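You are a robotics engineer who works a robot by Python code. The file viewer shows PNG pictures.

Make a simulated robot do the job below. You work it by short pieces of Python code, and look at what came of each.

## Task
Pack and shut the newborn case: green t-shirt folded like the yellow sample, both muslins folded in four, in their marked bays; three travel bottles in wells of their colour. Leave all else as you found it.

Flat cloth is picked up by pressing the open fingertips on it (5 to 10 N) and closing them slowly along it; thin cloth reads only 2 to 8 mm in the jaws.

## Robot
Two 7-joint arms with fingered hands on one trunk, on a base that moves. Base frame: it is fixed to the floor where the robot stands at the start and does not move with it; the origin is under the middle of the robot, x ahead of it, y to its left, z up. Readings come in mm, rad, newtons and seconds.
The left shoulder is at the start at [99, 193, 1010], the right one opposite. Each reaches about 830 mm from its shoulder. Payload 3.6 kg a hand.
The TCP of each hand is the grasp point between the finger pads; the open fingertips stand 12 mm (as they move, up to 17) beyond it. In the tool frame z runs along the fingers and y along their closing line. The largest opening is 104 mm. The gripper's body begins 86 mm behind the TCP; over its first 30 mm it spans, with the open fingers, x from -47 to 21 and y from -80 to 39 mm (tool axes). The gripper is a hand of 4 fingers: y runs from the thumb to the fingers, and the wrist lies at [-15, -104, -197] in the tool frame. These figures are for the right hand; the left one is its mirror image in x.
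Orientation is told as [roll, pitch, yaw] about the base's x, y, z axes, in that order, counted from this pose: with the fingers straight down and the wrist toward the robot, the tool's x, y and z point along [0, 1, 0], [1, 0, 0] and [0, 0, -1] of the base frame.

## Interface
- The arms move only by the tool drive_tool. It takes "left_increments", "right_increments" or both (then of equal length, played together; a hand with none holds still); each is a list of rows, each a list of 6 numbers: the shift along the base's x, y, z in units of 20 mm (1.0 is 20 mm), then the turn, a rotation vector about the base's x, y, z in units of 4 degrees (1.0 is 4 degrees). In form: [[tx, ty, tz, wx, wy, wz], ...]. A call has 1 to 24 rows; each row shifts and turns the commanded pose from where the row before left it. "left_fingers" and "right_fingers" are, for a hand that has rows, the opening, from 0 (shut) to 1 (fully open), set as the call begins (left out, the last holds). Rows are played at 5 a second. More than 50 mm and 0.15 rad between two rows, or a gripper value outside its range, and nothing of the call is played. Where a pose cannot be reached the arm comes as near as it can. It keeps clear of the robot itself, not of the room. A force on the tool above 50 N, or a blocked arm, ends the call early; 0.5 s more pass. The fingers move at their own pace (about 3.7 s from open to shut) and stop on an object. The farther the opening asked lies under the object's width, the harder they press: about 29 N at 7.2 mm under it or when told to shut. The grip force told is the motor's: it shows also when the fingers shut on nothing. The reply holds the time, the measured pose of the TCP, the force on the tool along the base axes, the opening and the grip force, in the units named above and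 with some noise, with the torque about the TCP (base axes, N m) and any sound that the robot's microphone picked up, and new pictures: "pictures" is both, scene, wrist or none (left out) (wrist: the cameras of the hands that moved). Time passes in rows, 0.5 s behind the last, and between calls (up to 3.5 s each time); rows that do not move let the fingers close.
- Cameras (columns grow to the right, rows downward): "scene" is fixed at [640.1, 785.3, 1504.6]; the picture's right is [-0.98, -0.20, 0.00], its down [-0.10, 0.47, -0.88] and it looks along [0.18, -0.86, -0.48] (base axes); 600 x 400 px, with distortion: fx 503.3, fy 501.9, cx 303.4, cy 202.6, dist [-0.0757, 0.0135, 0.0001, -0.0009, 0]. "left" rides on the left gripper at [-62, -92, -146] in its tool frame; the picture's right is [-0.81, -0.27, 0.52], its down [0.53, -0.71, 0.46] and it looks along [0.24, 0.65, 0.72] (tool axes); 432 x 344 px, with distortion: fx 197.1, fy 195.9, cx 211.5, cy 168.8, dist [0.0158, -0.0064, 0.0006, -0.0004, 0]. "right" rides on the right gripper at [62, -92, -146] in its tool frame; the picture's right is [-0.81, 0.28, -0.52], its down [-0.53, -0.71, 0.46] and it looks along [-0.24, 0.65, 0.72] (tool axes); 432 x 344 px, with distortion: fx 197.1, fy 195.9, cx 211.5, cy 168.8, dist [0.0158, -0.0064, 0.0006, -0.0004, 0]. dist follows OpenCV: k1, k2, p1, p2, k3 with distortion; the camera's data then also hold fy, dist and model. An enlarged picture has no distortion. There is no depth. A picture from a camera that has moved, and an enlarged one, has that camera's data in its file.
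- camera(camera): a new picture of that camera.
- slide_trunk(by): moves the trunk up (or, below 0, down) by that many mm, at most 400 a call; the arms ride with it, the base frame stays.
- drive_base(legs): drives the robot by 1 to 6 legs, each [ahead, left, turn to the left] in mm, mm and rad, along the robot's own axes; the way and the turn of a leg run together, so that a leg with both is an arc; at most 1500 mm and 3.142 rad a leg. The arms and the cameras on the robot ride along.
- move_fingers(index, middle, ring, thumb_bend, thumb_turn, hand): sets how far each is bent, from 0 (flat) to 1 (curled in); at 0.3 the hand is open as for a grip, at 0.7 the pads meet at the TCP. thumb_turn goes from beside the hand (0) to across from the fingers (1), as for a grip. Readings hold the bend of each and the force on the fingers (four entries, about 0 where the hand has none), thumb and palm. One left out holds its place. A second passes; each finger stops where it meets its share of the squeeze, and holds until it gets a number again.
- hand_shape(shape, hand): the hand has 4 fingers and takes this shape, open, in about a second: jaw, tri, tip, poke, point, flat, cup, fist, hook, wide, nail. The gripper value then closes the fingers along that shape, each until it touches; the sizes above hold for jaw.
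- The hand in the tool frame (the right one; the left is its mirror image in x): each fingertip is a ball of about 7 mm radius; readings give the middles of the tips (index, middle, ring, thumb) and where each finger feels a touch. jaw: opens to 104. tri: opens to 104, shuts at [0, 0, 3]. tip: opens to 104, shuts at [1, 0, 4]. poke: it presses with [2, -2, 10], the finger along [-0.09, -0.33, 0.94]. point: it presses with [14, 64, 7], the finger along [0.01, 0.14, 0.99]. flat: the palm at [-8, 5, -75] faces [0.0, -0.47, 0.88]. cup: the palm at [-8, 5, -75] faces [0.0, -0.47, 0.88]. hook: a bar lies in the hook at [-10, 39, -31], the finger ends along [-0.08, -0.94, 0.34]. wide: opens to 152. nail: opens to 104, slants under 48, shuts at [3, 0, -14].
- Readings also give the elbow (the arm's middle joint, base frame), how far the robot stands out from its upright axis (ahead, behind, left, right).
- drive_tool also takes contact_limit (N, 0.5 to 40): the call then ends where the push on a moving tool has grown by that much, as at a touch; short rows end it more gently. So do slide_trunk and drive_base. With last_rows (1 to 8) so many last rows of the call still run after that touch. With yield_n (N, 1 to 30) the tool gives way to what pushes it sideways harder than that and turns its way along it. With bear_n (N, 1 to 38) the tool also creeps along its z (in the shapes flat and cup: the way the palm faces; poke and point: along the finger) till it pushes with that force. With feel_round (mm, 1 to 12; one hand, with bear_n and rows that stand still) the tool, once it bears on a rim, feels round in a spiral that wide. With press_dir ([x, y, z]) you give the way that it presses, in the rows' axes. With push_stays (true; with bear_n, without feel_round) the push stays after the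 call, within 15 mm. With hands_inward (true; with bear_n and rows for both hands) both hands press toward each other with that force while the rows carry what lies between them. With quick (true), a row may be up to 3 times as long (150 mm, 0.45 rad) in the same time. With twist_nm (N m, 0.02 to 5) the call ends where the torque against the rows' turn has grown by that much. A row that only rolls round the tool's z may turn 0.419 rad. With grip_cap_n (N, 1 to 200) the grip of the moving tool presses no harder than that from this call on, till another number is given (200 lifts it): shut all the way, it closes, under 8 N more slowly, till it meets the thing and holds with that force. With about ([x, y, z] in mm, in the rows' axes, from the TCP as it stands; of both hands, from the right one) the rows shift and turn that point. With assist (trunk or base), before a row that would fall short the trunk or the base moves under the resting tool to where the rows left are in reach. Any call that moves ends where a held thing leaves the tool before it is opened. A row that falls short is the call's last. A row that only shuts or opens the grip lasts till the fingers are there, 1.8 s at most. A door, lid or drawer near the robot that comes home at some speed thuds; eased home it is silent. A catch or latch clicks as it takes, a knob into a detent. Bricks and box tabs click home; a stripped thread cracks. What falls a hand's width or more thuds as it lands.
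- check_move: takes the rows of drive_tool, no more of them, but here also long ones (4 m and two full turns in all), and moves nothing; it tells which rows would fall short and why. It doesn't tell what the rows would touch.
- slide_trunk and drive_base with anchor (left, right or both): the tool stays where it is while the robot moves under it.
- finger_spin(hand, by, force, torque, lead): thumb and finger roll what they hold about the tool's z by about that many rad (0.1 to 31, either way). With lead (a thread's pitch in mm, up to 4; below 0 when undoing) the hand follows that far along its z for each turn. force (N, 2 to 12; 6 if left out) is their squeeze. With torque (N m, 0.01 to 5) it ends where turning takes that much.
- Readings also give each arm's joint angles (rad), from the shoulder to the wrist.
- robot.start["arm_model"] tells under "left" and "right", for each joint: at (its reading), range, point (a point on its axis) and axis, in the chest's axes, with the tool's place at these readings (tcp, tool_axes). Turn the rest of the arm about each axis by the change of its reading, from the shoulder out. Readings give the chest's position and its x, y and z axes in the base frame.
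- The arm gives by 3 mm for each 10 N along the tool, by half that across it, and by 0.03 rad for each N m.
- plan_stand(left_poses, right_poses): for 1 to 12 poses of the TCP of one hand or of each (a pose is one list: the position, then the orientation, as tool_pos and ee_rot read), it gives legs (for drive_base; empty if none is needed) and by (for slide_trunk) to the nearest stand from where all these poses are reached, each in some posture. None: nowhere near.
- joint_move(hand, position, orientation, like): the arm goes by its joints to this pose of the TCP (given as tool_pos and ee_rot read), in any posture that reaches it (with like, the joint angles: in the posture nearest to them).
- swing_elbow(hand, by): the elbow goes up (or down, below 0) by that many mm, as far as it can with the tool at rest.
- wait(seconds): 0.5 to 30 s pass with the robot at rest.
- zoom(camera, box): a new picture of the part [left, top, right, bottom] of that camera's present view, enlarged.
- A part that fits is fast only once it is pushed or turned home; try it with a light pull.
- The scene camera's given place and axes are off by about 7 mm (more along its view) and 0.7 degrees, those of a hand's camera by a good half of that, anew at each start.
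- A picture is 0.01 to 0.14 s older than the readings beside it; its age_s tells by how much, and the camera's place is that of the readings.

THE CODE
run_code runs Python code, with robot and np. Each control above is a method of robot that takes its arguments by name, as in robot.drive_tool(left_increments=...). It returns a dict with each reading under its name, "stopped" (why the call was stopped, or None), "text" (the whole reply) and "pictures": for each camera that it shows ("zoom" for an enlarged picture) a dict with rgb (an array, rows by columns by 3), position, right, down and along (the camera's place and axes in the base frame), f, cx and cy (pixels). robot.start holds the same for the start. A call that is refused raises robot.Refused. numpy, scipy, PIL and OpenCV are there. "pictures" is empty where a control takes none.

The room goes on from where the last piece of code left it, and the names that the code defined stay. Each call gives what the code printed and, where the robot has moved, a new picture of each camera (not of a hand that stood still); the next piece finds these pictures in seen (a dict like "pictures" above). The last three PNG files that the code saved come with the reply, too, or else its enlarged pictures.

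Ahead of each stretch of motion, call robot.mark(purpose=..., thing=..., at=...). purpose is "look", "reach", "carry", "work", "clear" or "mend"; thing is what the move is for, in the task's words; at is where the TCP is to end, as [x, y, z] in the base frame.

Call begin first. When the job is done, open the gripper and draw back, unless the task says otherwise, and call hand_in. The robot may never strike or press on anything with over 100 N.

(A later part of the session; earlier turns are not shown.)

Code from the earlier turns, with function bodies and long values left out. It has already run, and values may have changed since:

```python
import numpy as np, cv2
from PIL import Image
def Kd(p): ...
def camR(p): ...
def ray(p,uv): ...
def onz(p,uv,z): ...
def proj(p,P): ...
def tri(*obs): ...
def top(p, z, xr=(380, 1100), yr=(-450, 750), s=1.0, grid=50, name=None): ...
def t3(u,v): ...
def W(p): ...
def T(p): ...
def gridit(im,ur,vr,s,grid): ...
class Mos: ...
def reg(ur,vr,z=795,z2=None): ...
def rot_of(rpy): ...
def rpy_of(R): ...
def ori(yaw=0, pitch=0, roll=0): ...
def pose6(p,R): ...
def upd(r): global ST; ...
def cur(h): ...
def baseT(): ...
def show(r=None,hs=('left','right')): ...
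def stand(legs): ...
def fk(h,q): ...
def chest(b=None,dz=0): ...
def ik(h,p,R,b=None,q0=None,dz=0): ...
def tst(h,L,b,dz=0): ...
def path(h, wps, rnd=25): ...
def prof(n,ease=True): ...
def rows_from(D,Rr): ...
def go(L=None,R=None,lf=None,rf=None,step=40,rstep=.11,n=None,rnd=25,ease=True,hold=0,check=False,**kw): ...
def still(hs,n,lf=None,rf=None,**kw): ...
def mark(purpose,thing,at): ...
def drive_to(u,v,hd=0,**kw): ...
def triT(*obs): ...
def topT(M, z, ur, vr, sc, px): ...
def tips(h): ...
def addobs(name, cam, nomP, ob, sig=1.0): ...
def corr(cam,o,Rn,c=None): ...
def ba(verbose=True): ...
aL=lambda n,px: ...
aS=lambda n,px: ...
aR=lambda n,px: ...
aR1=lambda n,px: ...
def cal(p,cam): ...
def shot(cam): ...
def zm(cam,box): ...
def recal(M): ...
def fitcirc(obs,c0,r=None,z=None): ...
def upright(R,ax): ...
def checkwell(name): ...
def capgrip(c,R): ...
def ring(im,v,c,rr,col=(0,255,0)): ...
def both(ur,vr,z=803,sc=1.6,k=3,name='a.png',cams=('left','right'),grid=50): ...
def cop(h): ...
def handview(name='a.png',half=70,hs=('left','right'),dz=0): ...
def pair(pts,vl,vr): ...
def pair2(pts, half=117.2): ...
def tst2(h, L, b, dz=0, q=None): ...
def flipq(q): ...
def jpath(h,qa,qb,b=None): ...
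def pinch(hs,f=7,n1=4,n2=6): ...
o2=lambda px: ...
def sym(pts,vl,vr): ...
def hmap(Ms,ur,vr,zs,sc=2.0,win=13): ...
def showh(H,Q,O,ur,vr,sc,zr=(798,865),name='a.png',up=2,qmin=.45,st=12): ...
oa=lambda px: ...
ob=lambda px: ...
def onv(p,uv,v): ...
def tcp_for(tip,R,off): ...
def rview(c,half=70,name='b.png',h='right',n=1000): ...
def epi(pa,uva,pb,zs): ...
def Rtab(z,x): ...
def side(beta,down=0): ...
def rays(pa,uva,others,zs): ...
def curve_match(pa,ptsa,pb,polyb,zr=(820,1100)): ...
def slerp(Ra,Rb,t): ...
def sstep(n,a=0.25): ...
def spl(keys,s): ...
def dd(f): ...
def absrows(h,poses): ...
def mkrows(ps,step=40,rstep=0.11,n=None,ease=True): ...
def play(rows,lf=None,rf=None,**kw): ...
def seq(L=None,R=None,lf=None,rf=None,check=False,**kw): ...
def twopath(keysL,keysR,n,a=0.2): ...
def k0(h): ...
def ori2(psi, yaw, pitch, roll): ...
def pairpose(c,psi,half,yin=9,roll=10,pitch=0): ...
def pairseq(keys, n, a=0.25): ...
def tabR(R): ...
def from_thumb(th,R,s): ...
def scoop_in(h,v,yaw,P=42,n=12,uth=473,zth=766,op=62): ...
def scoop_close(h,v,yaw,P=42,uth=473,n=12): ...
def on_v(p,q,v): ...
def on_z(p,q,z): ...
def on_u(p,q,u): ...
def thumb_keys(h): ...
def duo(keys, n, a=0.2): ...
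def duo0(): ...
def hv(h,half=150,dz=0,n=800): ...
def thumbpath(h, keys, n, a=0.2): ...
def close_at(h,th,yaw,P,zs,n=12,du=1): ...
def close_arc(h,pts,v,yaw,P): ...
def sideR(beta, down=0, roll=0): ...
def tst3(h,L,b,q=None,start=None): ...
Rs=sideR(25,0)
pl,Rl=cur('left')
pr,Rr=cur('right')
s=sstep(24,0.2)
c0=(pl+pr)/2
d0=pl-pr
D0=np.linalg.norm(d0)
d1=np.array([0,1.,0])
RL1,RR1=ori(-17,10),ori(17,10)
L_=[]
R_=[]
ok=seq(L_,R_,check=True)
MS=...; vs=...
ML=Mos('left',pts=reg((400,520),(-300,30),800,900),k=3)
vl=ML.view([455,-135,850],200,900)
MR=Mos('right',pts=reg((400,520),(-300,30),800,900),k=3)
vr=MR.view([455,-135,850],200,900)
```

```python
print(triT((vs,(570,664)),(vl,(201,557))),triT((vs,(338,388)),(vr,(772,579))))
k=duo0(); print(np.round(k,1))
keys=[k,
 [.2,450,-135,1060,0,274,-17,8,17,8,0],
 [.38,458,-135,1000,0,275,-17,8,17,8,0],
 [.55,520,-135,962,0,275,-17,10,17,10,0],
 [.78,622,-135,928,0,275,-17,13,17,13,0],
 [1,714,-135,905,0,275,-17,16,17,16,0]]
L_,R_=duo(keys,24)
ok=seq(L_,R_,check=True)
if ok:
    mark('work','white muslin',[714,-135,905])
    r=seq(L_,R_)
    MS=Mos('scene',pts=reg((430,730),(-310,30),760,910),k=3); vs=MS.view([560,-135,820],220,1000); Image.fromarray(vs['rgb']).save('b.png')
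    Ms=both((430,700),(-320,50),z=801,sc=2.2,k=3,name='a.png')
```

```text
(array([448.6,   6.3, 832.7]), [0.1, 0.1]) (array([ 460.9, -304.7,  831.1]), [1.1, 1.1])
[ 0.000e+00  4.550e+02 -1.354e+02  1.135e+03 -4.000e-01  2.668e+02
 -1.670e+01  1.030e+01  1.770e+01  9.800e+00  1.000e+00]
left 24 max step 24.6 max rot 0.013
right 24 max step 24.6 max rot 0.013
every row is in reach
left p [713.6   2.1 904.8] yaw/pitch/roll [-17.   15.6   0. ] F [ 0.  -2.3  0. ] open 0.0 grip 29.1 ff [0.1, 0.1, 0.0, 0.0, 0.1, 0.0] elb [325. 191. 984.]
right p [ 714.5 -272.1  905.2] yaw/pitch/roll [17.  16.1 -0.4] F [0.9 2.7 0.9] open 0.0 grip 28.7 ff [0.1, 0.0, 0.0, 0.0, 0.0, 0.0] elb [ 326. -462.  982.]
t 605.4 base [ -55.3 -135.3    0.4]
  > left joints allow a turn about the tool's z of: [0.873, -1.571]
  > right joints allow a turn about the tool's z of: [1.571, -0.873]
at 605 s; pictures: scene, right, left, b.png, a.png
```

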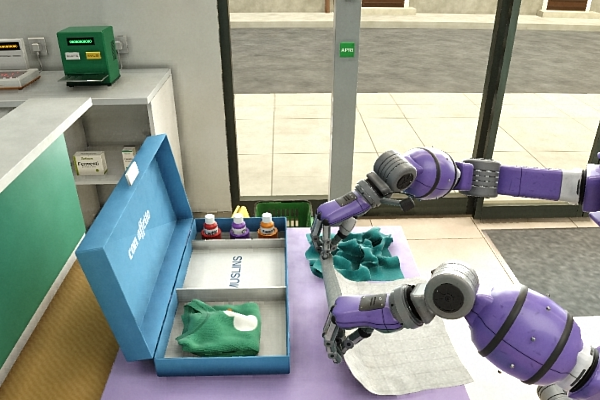

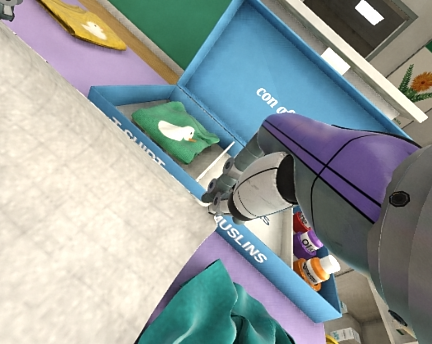

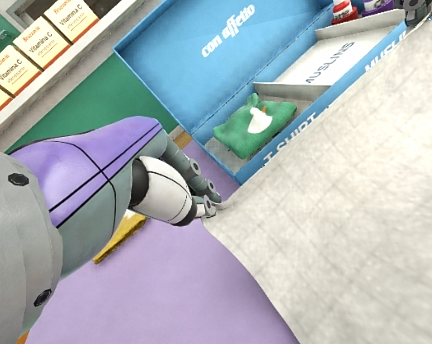

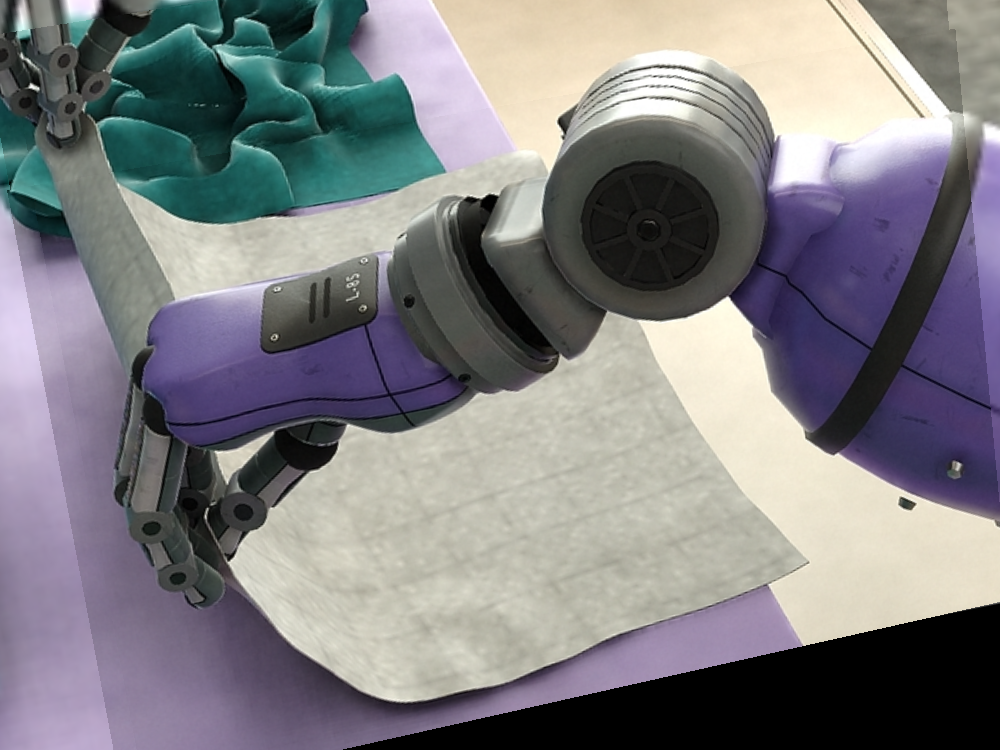

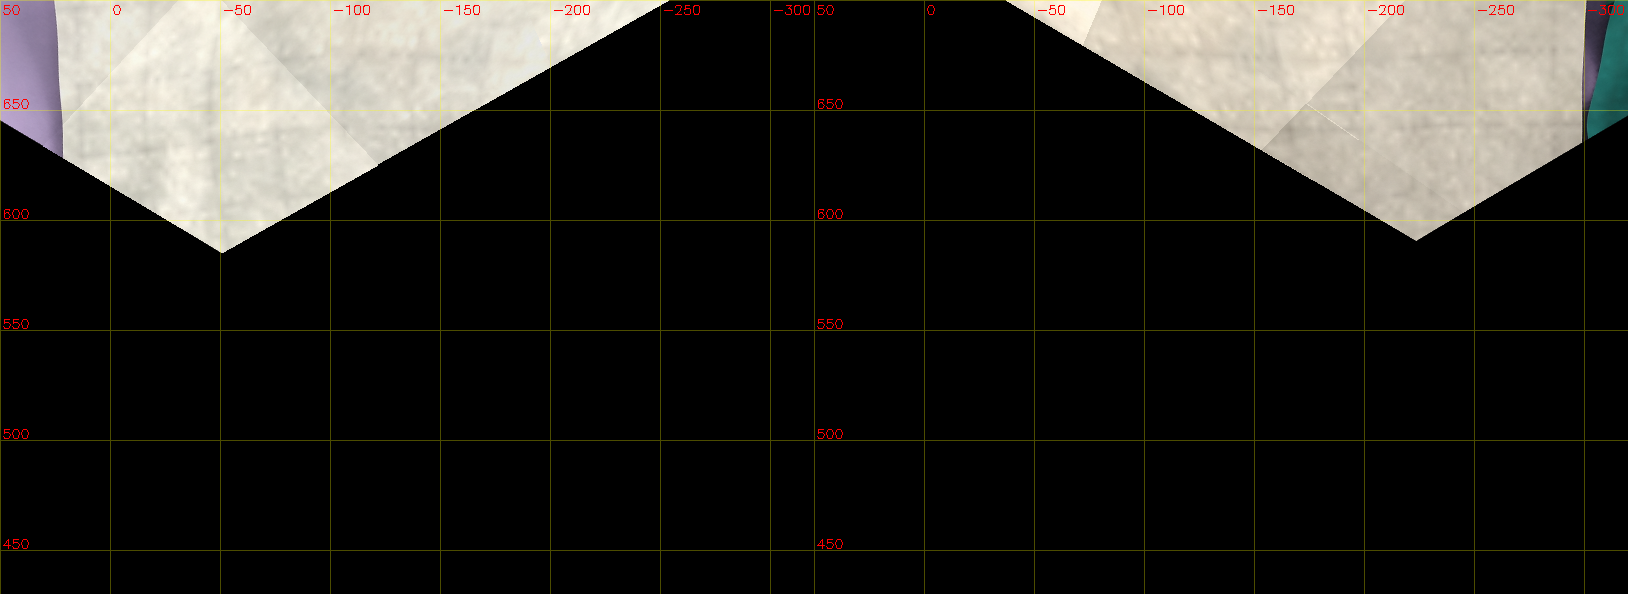

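```python
for px in [(768,585),(600,640),(400,702),(510,152),(445,173),(300,214)]: print(px,on_z(vs,px,801).round(0))
for v in (15,20,25): print('L corner',on_v(vs,(808,563),v).round(0))
for v in (-295,-300,-305): print('R',on_v(vs,(543,158),v).round(0),on_v(vs,(549,180),v).round(0))
for px in [(740,490),(690,410),(645,325)]: print(px,[on_z(vs,px,z).round(0) for z in (798,790,780)])
```

```text
(768, 585) [491.   4. 801.]
(600, 640) [567.  10. 801.]
(400, 702) [652.  16. 801.]
(510, 152) [ 493. -317.  801.]
(445, 173) [ 530. -310.  801.]
(300, 214) [ 607. -301.  801.]
L corner [480.  15. 821.]
L corner [483.  20. 827.]
L corner [486.  25. 833.]
R [ 483. -295.  810.] [ 479. -295.  795.]
R [ 481. -300.  806.] [ 478. -300.  791.]
R [ 479. -305.  802.] [ 476. -305.  788.]
(740, 490) [array([478., -54., 798.]), array([475., -62., 790.]), array([470., -71., 780.])]
(690, 410) [array([ 479., -109.,  798.]), array([ 475., -117.,  790.]), array([ 471., -127.,  780.])]
(645, 325) [array([ 477., -171.,  798.]), array([ 473., -179.,  790.]), array([ 468., -190.,  780.])]
at 605 s; pictures: none, as the robot has not moved
```

```python
k=duo0()
keys=[k,
 [.16,680,-138,928,0,273,-17,18,17,18,0],
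 [.34,630,-142,937,0,273,-17,22,17,22,0],
 [.56,566,-148,908,0,273,-17,28,17,28,0],
 [.73,531,-151,868,0,273,-17,33,17,33,0],
 [.86,512,-153,838,0,273,-17,37,17,37,0],
 [.94,501,-153,824,0,273,-17,39,17,39,0],
 [1,492,-153,820,0,273,-17,40,17,40,0]]
L_,R_=duo(keys,20)
ok=seq(L_,R_,check=True)
if ok:
    mark('work','white muslin',[492,-153,820])
    r=seq(L_,R_)
    MS=Mos('scene',pts=reg((430,660),(-330,30),760,850),k=3); vs=MS.view([540,-135,810],200,1000); Image.fromarray(vs['rgb']).save('b.png')
    handview('a.png',half=70)
    Ms=both((440,660),(-340,30),z=802,sc=2.2,k=3,name='c.png')
```

```text
left 20 max step 20.7 max rot 0.033
right 20 max step 20.7 max rot 0.033
every row is in reach
left p [492.8 -16.  819.7] yaw/pitch/roll [-17.   40.4   0.2] F [-0.1 -0.9 -0.3] open 0.0 grip 28.7 ff [0.0, 0.0, 0.1, 0.0, 0.0, 0.1] elb [170. 317. 891.]
right p [ 492.  -290.   819.7] yaw/pitch/roll [16.9 39.9  0.1] F [2.5 1.7 2.4] open 0.0 grip 28.7 ff [0.0, 0.1, 0.0, 0.1, 0.0, 0.0] elb [ 141. -608.  911.]
t 610.1 base [ -55.3 -135.3    0.4]
  > left joints allow a turn about the tool's z of: [1.047, -1.92]
  > right joints allow a turn about the tool's z of: [2.094, -0.698]
at 610 s; pictures: scene, right, left, b.png, a.png, c.png
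```

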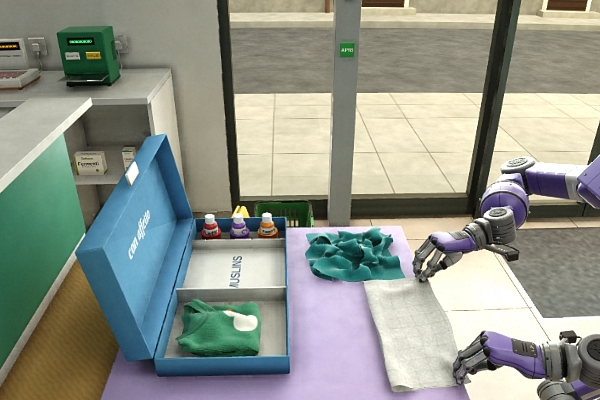

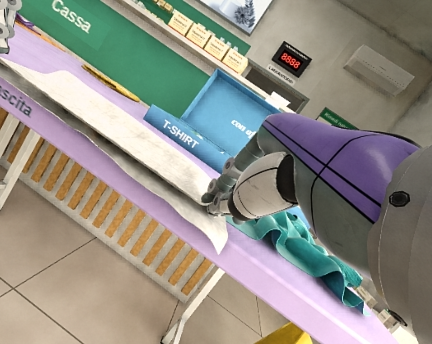

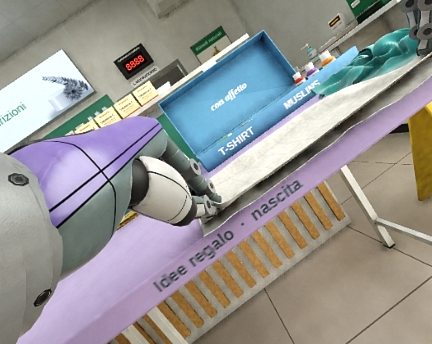

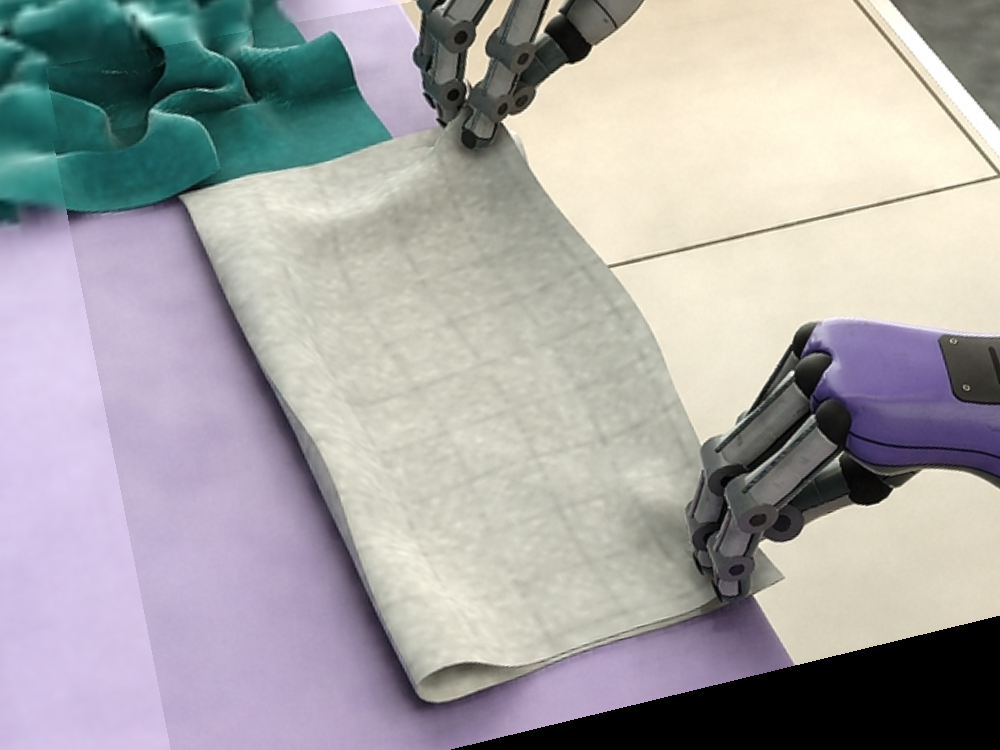

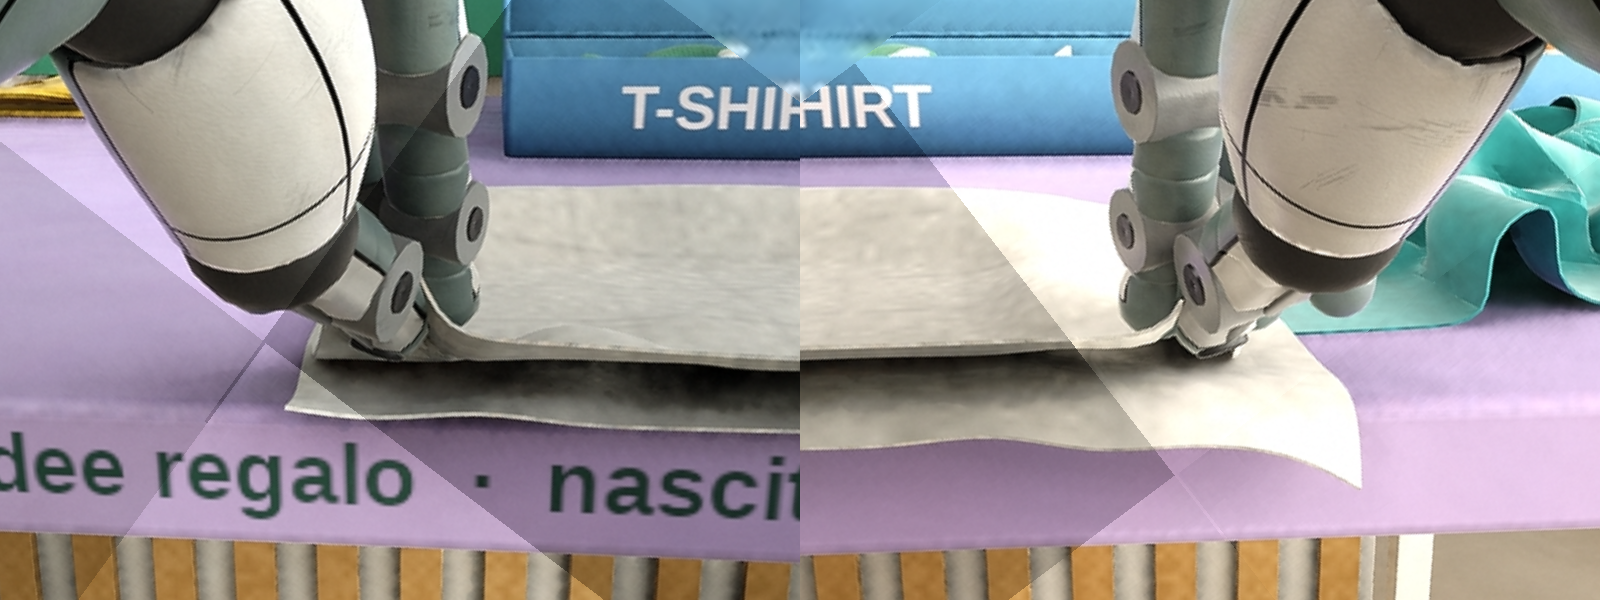

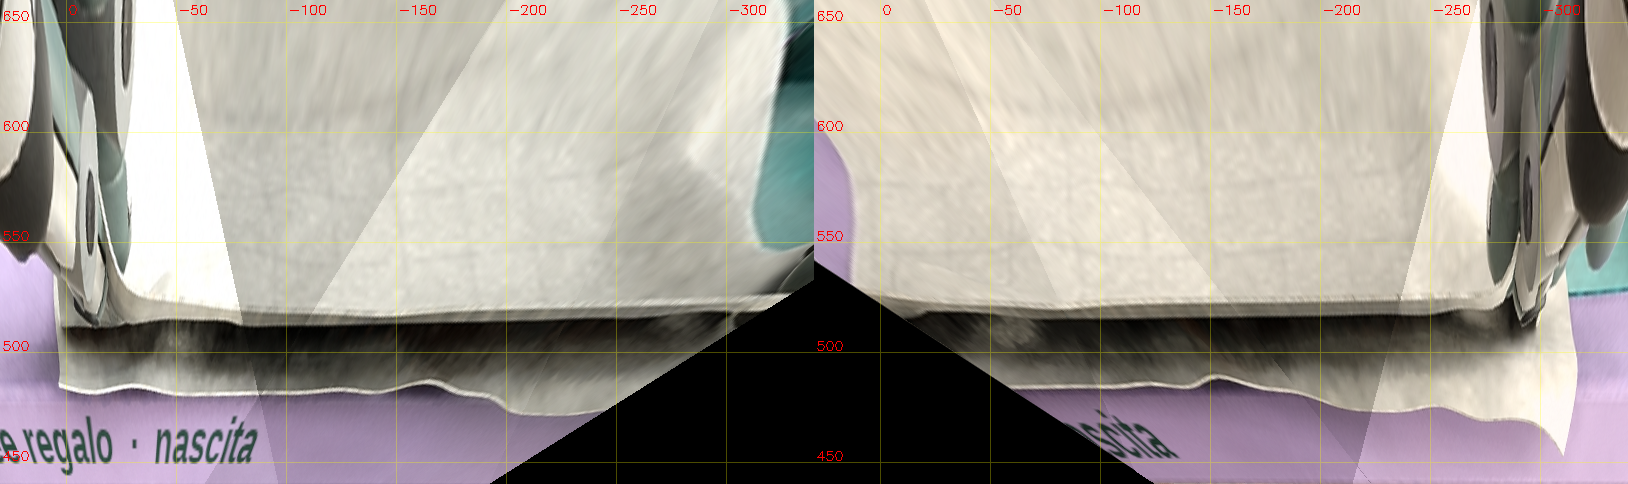

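```python
pl,_=cur('left'); pr,_=cur('right')
mark('work','white muslin',[481,-153,819])
r=go(L=[(pl+[-6,0,-0.5],None)],R=[(pr+[-17,-2,-3],None)],n=4)
# release: thumbs go straight back, fingers lift
Lp=thumbpath('left',[[.2,481,-14.5,811,-17,40,12],[.45,468,-11,811,-17,37,19],[.7,450,-6,826,-17,27,24],[1,432,10,868,-17,15,25]],12)
Rp=thumbpath('right',[[.2,470,-294,808,17,40,12],[.45,458,-298,808,17,37,19],[.7,444,-310,826,17,27,24],[1,432,-350,872,20,15,25]],12)
ok=seq(Lp,Rp,check=True)
if ok:
    mark('clear','white muslin',Lp[-1][0])
    r=seq(Lp,Rp,lf=36,rf=36)
    MS=Mos('scene',pts=reg((430,660),(-330,30),760,850),k=3); vs=MS.view([540,-135,810],200,1000); Image.fromarray(vs['rgb']).save('b.png')
    Ms=both((440,660),(-350,30),z=802,sc=2.1,k=3,name='c.png')
```

```text
left p [486.3 -15.7 819. ] yaw/pitch/roll [-17.   40.3   0.2] F [-0.2 -2.1  0. ] open 0.0 grip 28.9 ff [0.0, 0.1, 0.0, 0.0, 0.1, 0.1] elb [166. 319. 891.]
right p [ 474.3 -291.3  817.3] yaw/pitch/roll [16.9 40.   0.2] F [3.2 3.1 2.4] open 0.0 grip 29.3 ff [0.0, 0.1, 0.0, 0.0, 0.0, 0.1] elb [ 133. -614.  919.]
t 611.4 base [ -55.3 -135.3    0.4]
  > left joints allow a turn about the tool's z of: [0.873, -1.92]
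  > right joints allow a turn about the tool's z of: [2.094, -0.698]
left 12 max step 14.4 max rot 0.079
right 12 max step 19.0 max rot 0.079
every row is in reach
left p [454.9   3.1 876.8] yaw/pitch/roll [-16.8  14.9  -0.1] F [-0.2  0.1 -0.1] open 37.2 grip 0.1 ff [0.1, 0.1, 0.0, 0.1, 0.0, 0.0] elb [208. 318. 960.]
right p [ 454.9 -342.9  880.5] yaw/pitch/roll [19.9 14.9 -0. ] F [0.9 0.3 0.7] open 35.3 grip 0.0 ff [0.0, 0.0, 0.0, 0.1, 0.0, 0.0] elb [ 137. -626.  984.]
t 614.8 base [ -55.3 -135.3    0.4]
  > left joints allow a turn about the tool's z of: [4.014, -1.745]
  > right joints allow a turn about the tool's z of: [2.094, -3.665]
at 615 s; pictures: scene, right, left, b.png, c.png
```

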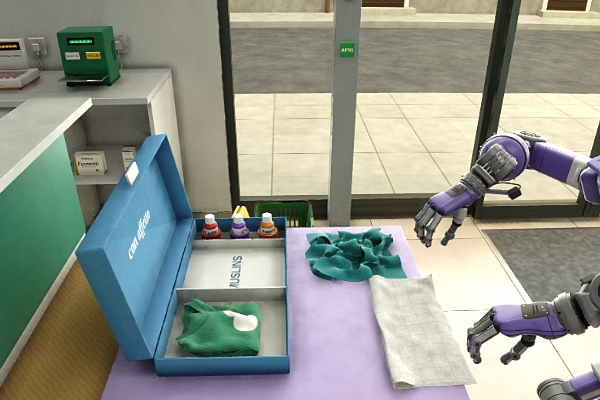

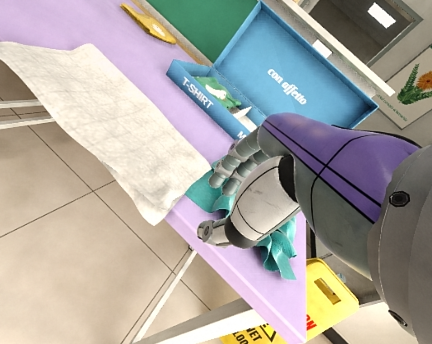

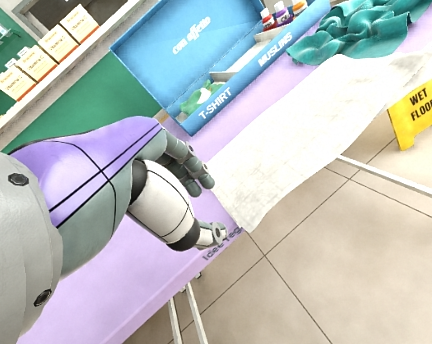

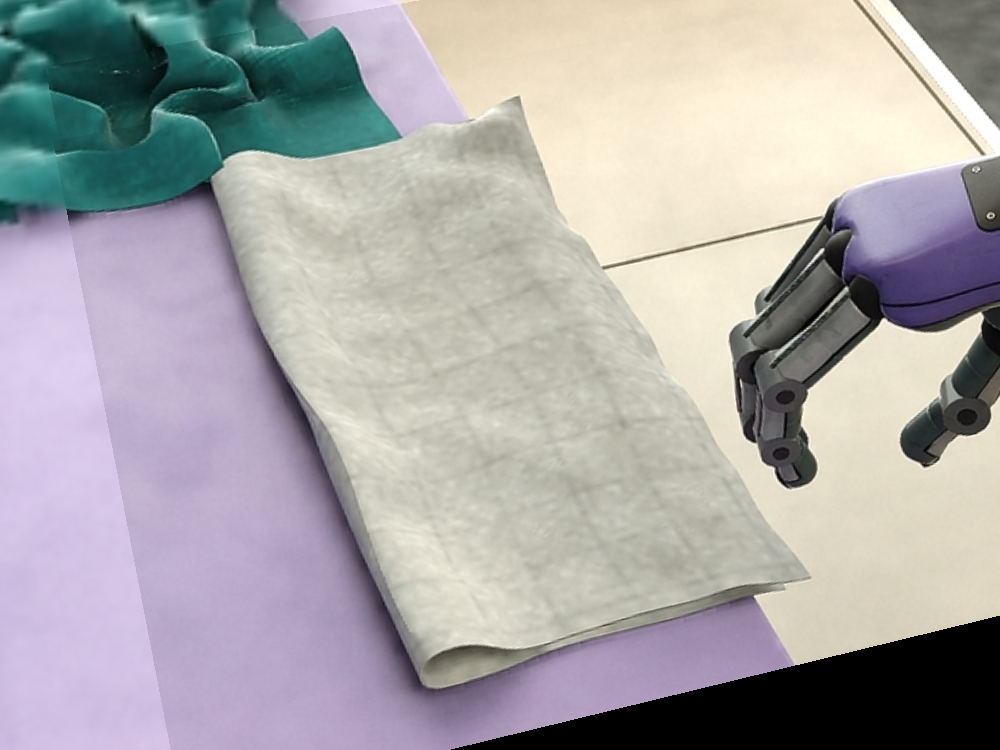

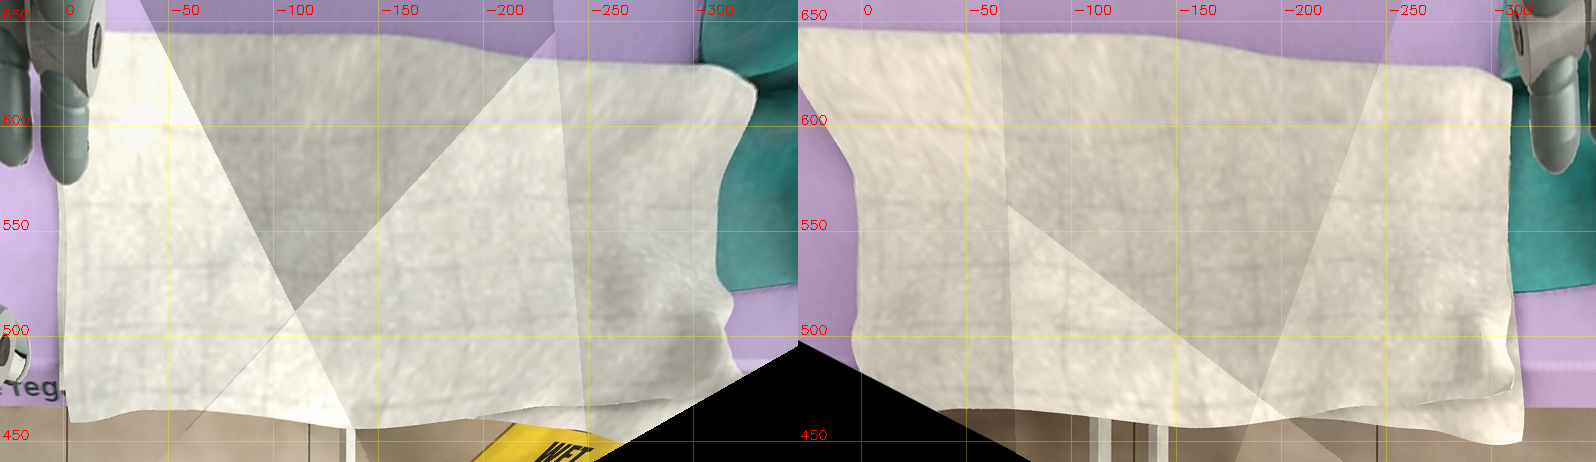

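```python
MR=Mos('right',pts=reg((440,540),(-340,-250),770,830),k=5); vr=MR.view([480,-295,803],50,900)
MS=Mos('scene',pts=reg((440,540),(-340,-250),770,830),k=6); vs=MS.view([480,-295,803],50,900)
Image.fromarray(np.hstack([vr['rgb'],vs['rgb']])).save('a.png')
b=tuple(baseT())
for yw in (15,25,35):
    tst3('left',[((440,-200,860),ori(yw*.6,20)),((470,-300,790),ori(yw,40)),((482,-300,810),ori(yw,40))],b)
```

```text
l [ 440 -200  860] err 0.0 worst 0 q [ 2.27  0.12 -1.61  2.08  0.69 -1.99  1.93] elb [ 355.   66. 1024.] marg 0.02 5
l [ 470 -300  790] err 0.0 worst 0 q [ 2.2  -0.38 -2.    1.52  0.49 -1.98  2.17] elb [323. -81. 993.] marg 0.02 1
l [ 482 -300  810] err 0.0 worst 0 q [ 2.25 -0.36 -1.97  1.52  0.5  -1.96  2.13] elb [ 326.  -76. 1006.] marg 0.04 1
l [ 440 -200  860] err 0.0 worst 0 q [ 2.37  0.05 -1.69  2.02  0.83 -1.99  2.09] elb [ 353.   47. 1053.] marg 0.02 5
l [ 470 -300  790] err 29.0 worst 29.0 q [ 2.21 -0.38 -1.98  1.43  0.57 -1.99  2.19] elb [323. -82. 994.] marg 0.02 5
l [ 482 -300  810] err 23.3 worst 27.8 q [ 2.24 -0.38 -1.95  1.41  0.58 -1.99  2.15] elb [ 323.  -82. 1005.] marg 0.02 1
l [ 440 -200  860] err 0.0 worst 0 q [ 2.44 -0.01 -1.74  1.95  0.95 -1.99  2.21] elb [ 348.   29. 1073.] marg 0.02 5
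l [ 470 -300  790] err 58.1 worst 58.1 q [ 2.25 -0.38 -1.99  1.38  0.71 -1.99  2.26] elb [ 323.  -82. 1006.] marg 0.02 1
l [ 482 -300  810] err 53.1 worst 57.1 q [ 2.28 -0.38 -1.96  1.36  0.72 -1.99  2.22] elb [ 323.  -82. 1017.] marg 0.02 1
at 615 s; pictures: a.png
```

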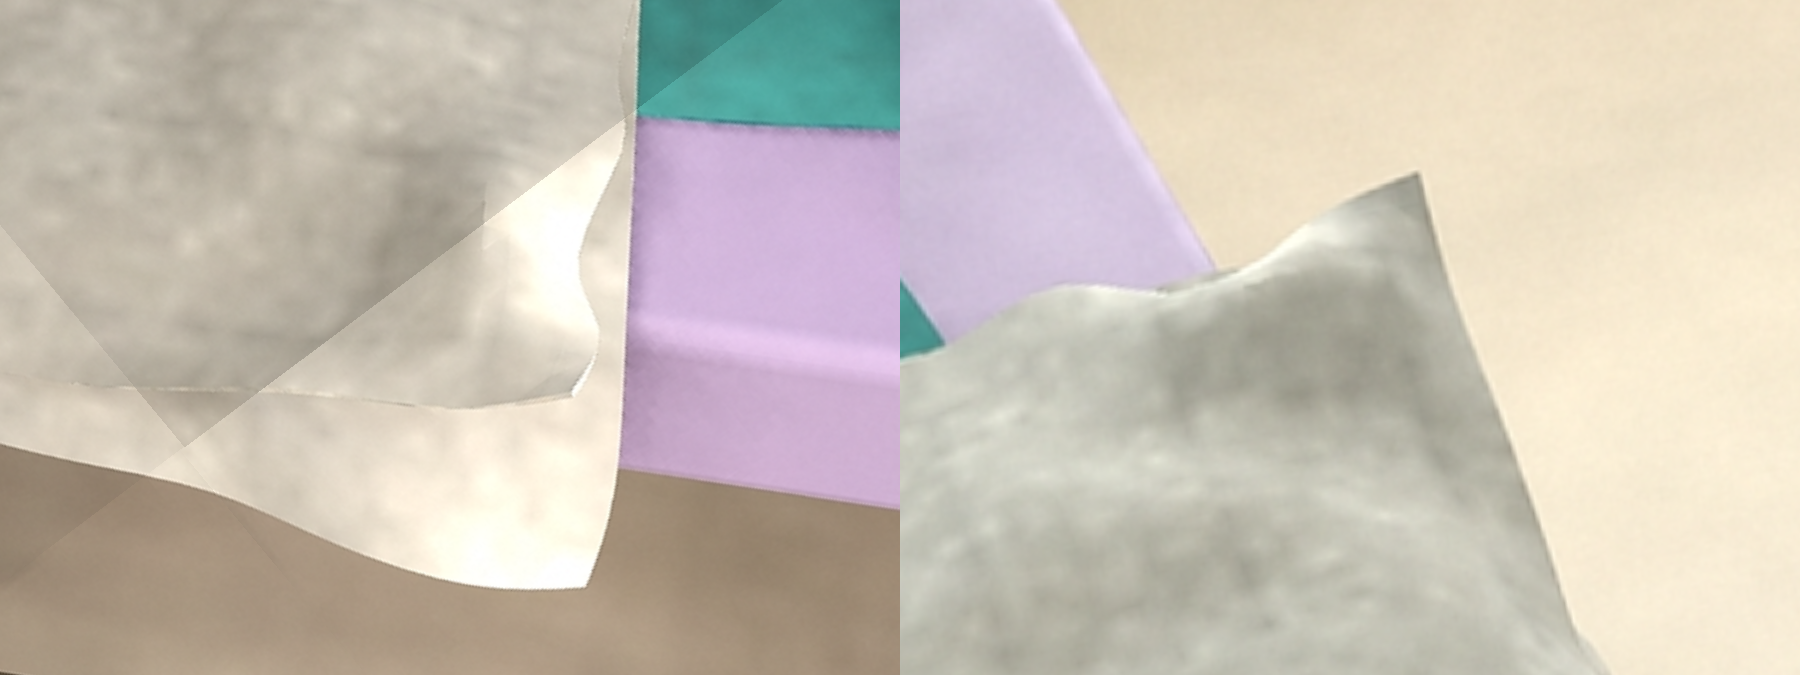

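```python
print(triT((vr,(573,396)),(vs,(518,173))))
for v in (-313,-316,-319): print(on_v(vr,(587,586),v).round(0))
print(on_z(vr,(628,330),800.5).round(0), [on_z(vr,(400,572),z).round(0) for z in (790,783,776)])
for b in [(-55,-298,0),(-90,-298,0),(-70,-330,0)]:
  print(b)
  for yw in (20,32):
    tst3('left',[((440,-280,860),ori(yw*.6,20)),((485,-295,793),ori(yw,40)),((482,-300,810),ori(yw,40))],b)
```

```text
(array([ 466.4, -310.3,  812. ]), [0.2, 0.2])
[ 472. -313.  772.]
[ 435. -316.  824.]
[ 398. -319.  876.]
[ 487. -314.  800.] [array([ 457., -294.,  790.]), array([ 462., -293.,  783.]), array([ 467., -292.,  776.])]
(-55, -298, 0)
l [ 440 -280  860] err 0.0 worst 0 q [ 2.29  0.37 -1.63  2.29  0.7  -1.99  1.95] elb [ 345.  -19. 1028.] marg 0.02 5
l [ 485 -295  793] err 0.0 worst 0 q [ 2.42 -0.01 -2.2   2.02  0.61 -1.99  2.47] elb [ 353. -133. 1055.] marg 0.02 5
l [ 482 -300  810] err 0.0 worst 0 q [ 2.47 -0.02 -2.18  2.04  0.66 -1.99  2.47] elb [ 350. -137. 1070.] marg 0.02 5
l [ 440 -280  860] err 0.0 worst 0 q [ 2.42  0.29 -1.74  2.23  0.86 -1.99  2.16] elb [ 346.  -44. 1066.] marg 0.02 5
l [ 485 -295  793] err 0.0 worst 0 q [ 2.48 -0.16 -2.24  1.85  0.91 -1.99  2.61] elb [ 343. -180. 1070.] marg 0.02 5
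l [ 482 -300  810] err 0.0 worst 0 q [ 2.52 -0.17 -2.21  1.87  0.96 -1.99  2.6 ] elb [ 339. -182. 1084.] marg 0.02 5
(-90, -298, 0)
l [ 440 -280  860] err 0.0 worst 0 q [ 2.1   0.39 -1.46  2.18  0.52 -1.99  1.71] elb [307. -14. 978.] marg 0.02 5
l [ 485 -295  793] err 0.0 worst 0 q [ 2.24  0.12 -2.03  1.92  0.34 -1.99  2.18] elb [ 322.  -93. 1002.] marg 0.02 5
l [ 482 -300  810] err 0.0 worst 0 q [ 2.31  0.1  -2.04  1.93  0.43 -1.99  2.21] elb [ 322. -101. 1024.] marg 0.02 5
l [ 440 -280  860] err 0.0 worst 0 q [ 2.29  0.33 -1.64  2.12  0.71 -1.99  1.96] elb [ 313.  -33. 1029.] marg 0.02 5
l [ 485 -295  793] err 0.0 worst 0 q [ 2.38 -0.08 -2.17  1.75  0.74 -1.99  2.43] elb [ 317. -156. 1044.] marg 0.02 5
l [ 482 -300  810] err 0.0 worst 0 q [ 2.43 -0.1  -2.15  1.76  0.79 -1.99  2.43] elb [ 314. -160. 1059.] marg 0.02 5
(-70, -330, 0)
l [ 440 -280  860] err 0.0 worst 0 q [ 2.14  0.5  -1.5   2.32  0.57 -1.99  1.77] elb [316. -14. 990.] marg 0.02 5
l [ 485 -295  793] err 0.0 worst 0 q [ 2.36  0.14 -2.17  2.06  0.46 -1.99  2.36] elb [ 341. -117. 1037.] marg 0.02 5
l [ 482 -300  810] err 0.0 worst 0 q [ 2.42  0.13 -2.16  2.08  0.52 -1.99  2.37] elb [ 339. -123. 1055.] marg 0.02 5
l [ 440 -280  860] err 0.0 worst 0 q [ 2.34  0.42 -1.68  2.26  0.75 -1.99  2.02] elb [ 324.  -36. 1041.] marg 0.02 5
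l [ 485 -295  793] err 0.0 worst 0 q [ 2.46 -0.04 -2.24  1.9   0.81 -1.99  2.56] elb [ 335. -174. 1065.] marg 0.02 5
l [ 482 -300  810] err 0.0 worst 0 q [ 2.5  -0.05 -2.22  1.92  0.85 -1.99  2.56] elb [ 332. -177. 1080.] marg 0.02 5
at 615 s; pictures: none, as the robot has not moved
```

```python
for b in [(-70,-298,0),(-100,-298,0)]:
  print(b)
  for yw,P in ((0,38),(8,38),(14,34)):
    tst3('left',[((445,-280,850),ori(yw*.6,20)),((495,-296,793),ori(yw,P)),((482,-300,810),ori(yw,P))],b)
```

```text
(-70, -298, 0)
l [ 445 -280  850] err 0.0 worst 0 q [ 1.87  0.47 -1.27  2.31  0.36 -1.89  1.41] elb [304.  12. 917.] marg 0.11 5
l [ 495 -296  793] err 0.0 worst 0 q [ 1.76  0.47 -1.56  2.14 -0.19 -1.67  1.54] elb [291.   9. 882.] marg 0.34 5
l [ 482 -300  810] err 0.0 worst 0 q [ 1.78  0.45 -1.54  2.2  -0.17 -1.74  1.52] elb [295.   4. 886.] marg 0.27 5
l [ 445 -280  850] err 0.0 worst 0 q [ 1.88  0.42 -1.29  2.28  0.35 -1.98  1.47] elb [310.  -3. 918.] marg 0.03 5
l [ 495 -296  793] err 0.0 worst 0 q [ 1.81  0.37 -1.61  2.08 -0.16 -1.85  1.62] elb [305. -20. 889.] marg 0.16 5
l [ 482 -300  810] err 0.0 worst 0 q [ 1.83  0.35 -1.59  2.13 -0.14 -1.91  1.59] elb [308. -26. 893.] marg 0.09 5
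l [ 445 -280  850] err 0.0 worst 0 q [ 2.03  0.42 -1.43  2.26  0.46 -1.99  1.66] elb [321.  -6. 958.] marg 0.02 5
l [ 495 -296  793] err 0.0 worst 0 q [ 1.96  0.3  -1.7   2.02  0.07 -1.94  1.79] elb [324. -42. 928.] marg 0.06 5
l [ 482 -300  810] err 0.0 worst 0 q [ 2.1   0.26 -1.79  2.07  0.23 -1.99  1.92] elb [335. -52. 968.] marg 0.02 5
(-100, -298, 0)
l [ 445 -280  850] err 0.0 worst 0 q [ 1.87  0.48 -1.26  2.21  0.37 -1.8   1.36] elb [274.  13. 920.] marg 0.21 5
l [ 495 -296  793] err 0.0 worst 0 q [ 1.76  0.46 -1.51  2.04 -0.18 -1.57  1.51] elb [261.   7. 881.] marg 0.44 5
l [ 482 -300  810] err 0.0 worst 0 q [ 1.77  0.45 -1.49  2.1  -0.15 -1.64  1.49] elb [264.   4. 885.] marg 0.37 5
l [ 445 -280  850] err 0.0 worst 0 q [ 1.88  0.43 -1.27  2.18  0.35 -1.89  1.42] elb [280.  -0. 921.] marg 0.12 5
l [ 495 -296  793] err 0.0 worst 0 q [ 1.8   0.37 -1.56  1.98 -0.16 -1.75  1.59] elb [274. -20. 887.] marg 0.26 5
l [ 482 -300  810] err 0.0 worst 0 q [ 1.82  0.36 -1.54  2.04 -0.14 -1.81  1.56] elb [277. -24. 892.] marg 0.2 5
l [ 445 -280  850] err 0.0 worst 0 q [ 1.89  0.4  -1.28  2.16  0.34 -1.95  1.46] elb [284. -11. 922.] marg 0.06 5
l [ 495 -296  793] err 0.0 worst 0 q [ 1.83  0.3  -1.53  1.92 -0.05 -1.85  1.61] elb [282. -40. 894.] marg 0.16 5
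l [ 482 -300  810] err 0.0 worst 0 q [ 1.85  0.29 -1.51  1.98 -0.03 -1.91  1.59] elb [285. -44. 899.] marg 0.09 5
at 615 s; pictures: none, as the robot has not moved
```

```python
mark('reach','white muslin, open corners',[510,-295,793])
r=drive_to(-98,-298,0)
th0,s0=thumb_keys('left'); print(th0)
Lp=thumbpath('left',[[.35,418,-250,838,-2,24,36],[.6,434,-298,790,8,37,44],[.8,452,-304,762,10,42,45.3],[1,478,-299,760,10,42,45.3]],16)
pr,Rr=cur('right'); Rs=sideR(70,25)
R_=[(pr+(np.array([500,-560,1010])-pr)*t,slerp(Rr,Rs,t)) for t in sstep(16,.2)]
ok=seq(Lp,R_,check=True)
print(np.round([p for p,_ in Lp]).tolist())
```

```text
left p [ 411.9 -165.3  877.1] yaw/pitch/roll [-17.3  14.9   0. ] F [-0.  -0.1  0.2] open 37.2 grip 0.1 ff [0.0, 0.1, 0.1, 0.0, 0.0, 0.1] elb [169. 153. 960.]
right p [ 409.  -510.8  880.5] yaw/pitch/roll [19.5 15.   0. ] F [0.8 0.3 0.7] open 35.3 grip 0.1 ff [0.1, 0.1, 0.1, 0.1, 0.0, 0.0] elb [  89. -790.  984.]
t 616.7 base [ -99.5 -300.4   -0. ]
[ 388.70510697 -158.04171491  867.83236077]
left 16 max step 21.0 max rot 0.099
right 16 max step 12.5 max rot 0.094
every row is in reach
[[415.0, -171.0, 877.0], [420.0, -183.0, 876.0], [427.0, -199.0, 873.0], [435.0, -218.0, 868.0], [443.0, -235.0, 862.0], [450.0, -251.0, 855.0], [456.0, -267.0, 846.0], [461.0, -282.0, 834.0], [466.0, -292.0, 822.0], [471.0, -295.0, 811.0], [476.0, -298.0, 800.0], [484.0, -298.0, 794.0], [492.0, -298.0, 793.0], [500.0, -296.0, 793.0], [506.0, -295.0, 792.0], [509.0, -293.0, 792.0]]
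at 617 s; pictures: scene, right, left
```

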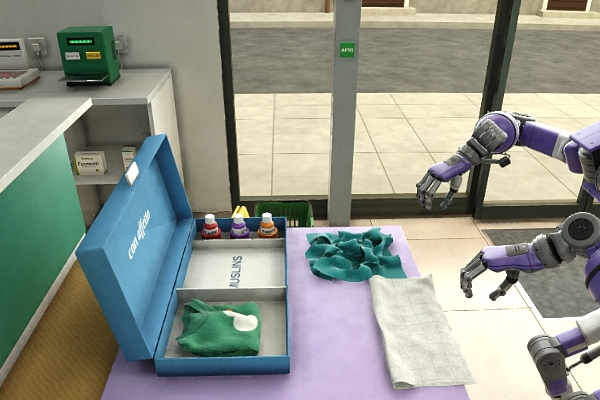

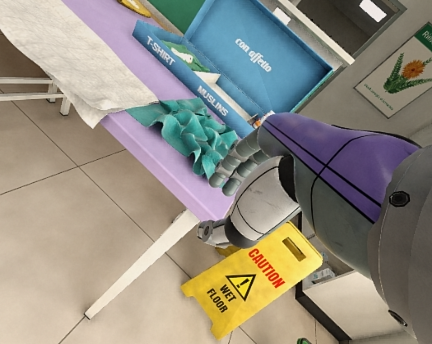

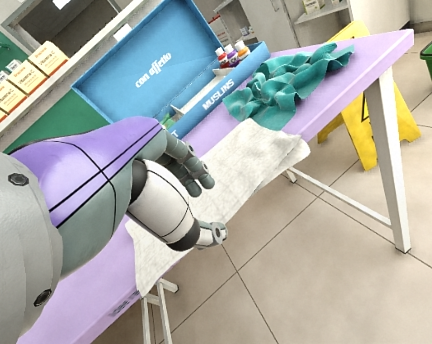

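```python
r=seq(Lp,R_,lf=76,rf=40)
print(tips('left').round(1))
MS=Mos('scene',pts=reg((430,560),(-340,-250),750,840),k=6); vs=MS.view([480,-295,795],65,900)
Image.fromarray(np.hstack([hv('left',70,-8,900)['rgb'],vs['rgb']])).save('a.png')
```

```text
left p [ 509.6 -291.9  791.7] yaw/pitch/roll [ 9.8 42.1  0.1] F [ 0.1 -0.1 -0.2] open 74.5 grip 0.0 ff [0.1, 0.0, 0.1, 0.0, 0.0, 0.1] elb [271. -26. 874.]
right p [ 500.9 -558.5 1010.4] yaw/pitch/roll [-20.   -0.3  65. ] F [ 1.4  1.9 -0.5] open 38.8 grip 0.1 ff [0.1, 0.0, 0.1, 0.0, 0.1, 0.0] elb [  83. -792.  987.]
t 620.4 base [ -99.4 -300.    -0. ]
  > left joints allow a turn about the tool's z of: [1.92, -1.571]
  > right joints allow a turn about the tool's z of: [2.269, -0.349]
[[ 545.7 -292.2  818.8]
 [ 542.9 -274.7  819.4]
 [ 537.9 -258.9  822.3]
 [ 477.9 -296.6  758.6]]
at 620 s; pictures: scene, right, left, a.png
```

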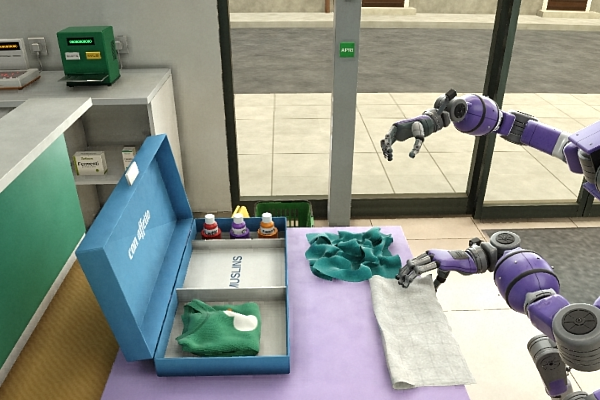

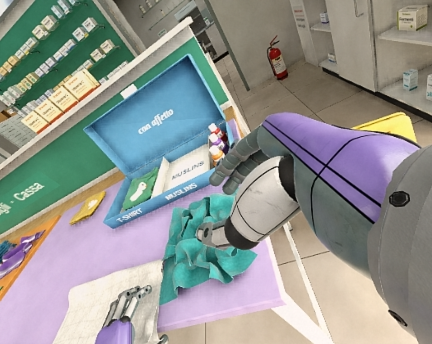

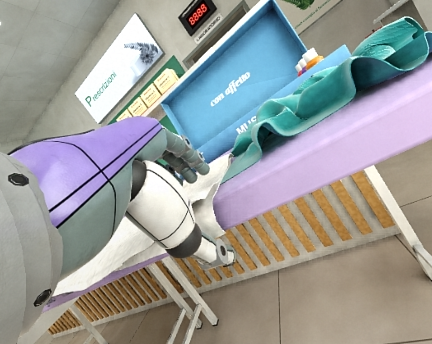

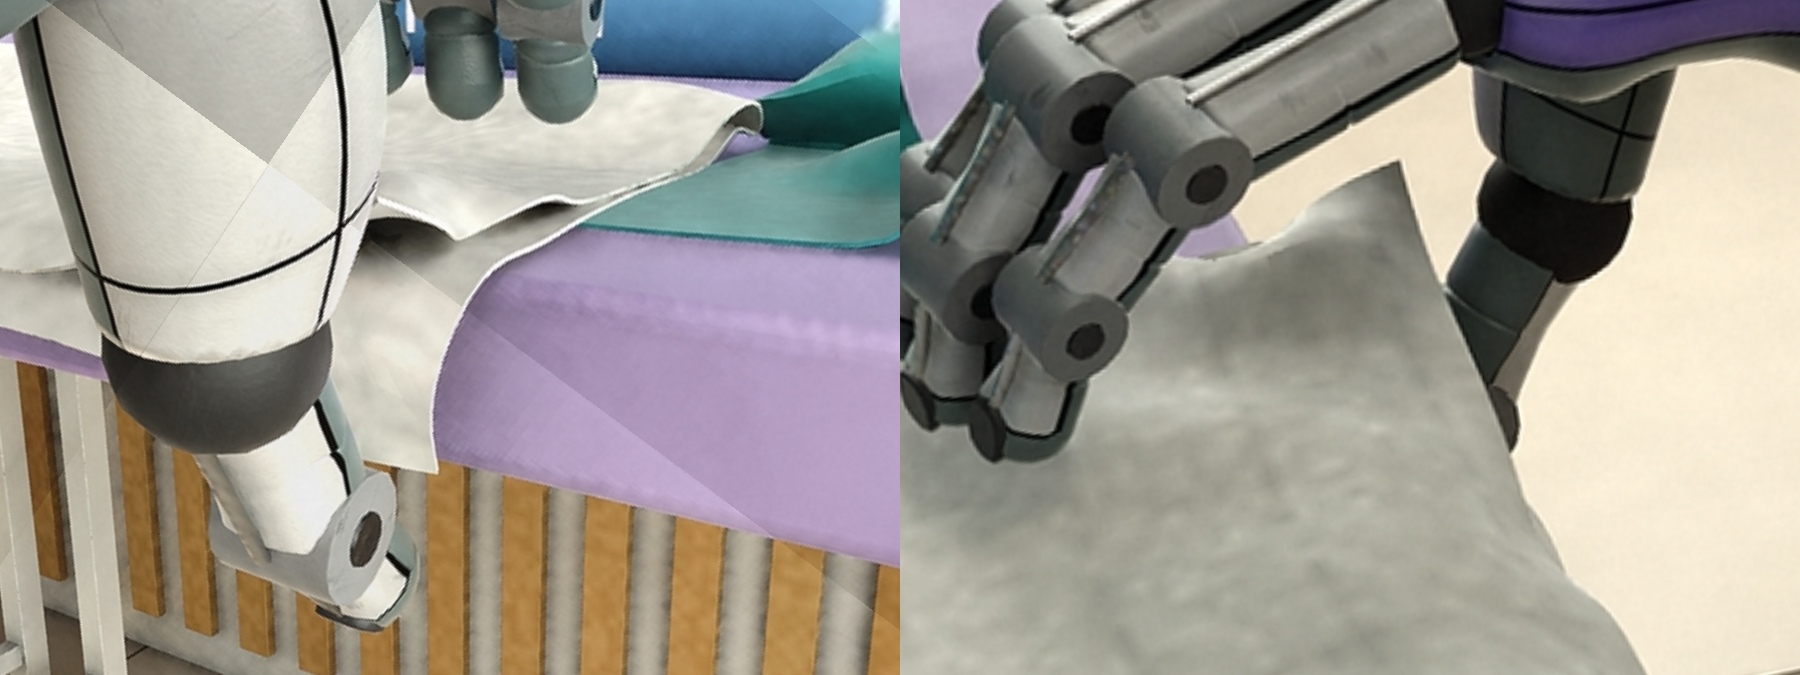

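```python
pts=[(478,765),(476,771),(473,777),(470,783),(468,790),(468,796),(470,800),(472,803),(474,804.5),(475,805),(476,805),(476,805),(476,805),(476,805),(476,805),(476,805),(476,805)]
Lp=close_arc('left',pts,-298,10,42)
mark('reach','white muslin, open corners',Lp[-1][0])
r=seq(Lp,lf=0)
MS=Mos('scene',pts=reg((430,560),(-340,-250),750,840),k=6); vs=MS.view([480,-295,805],55,900)
Image.fromarray(np.hstack([hv('left',55,0,900)['rgb'],vs['rgb']])).save('a.png')
```

```text
left p [ 479.7 -297.4  813.1] yaw/pitch/roll [ 9.8 42.1  0.1] F [-1.3 -0.3  1.2] open 0.0 grip 29.1 ff [0.0, 0.0, 0.0, 0.1, 0.0, 0.0] elb [273. -29. 877.]
t 624.1 base [ -99.4 -300.    -0. ]
  > left joints allow a turn about the tool's z of: [5.236, -1.396]
at 624 s; pictures: scene, left, a.png
```

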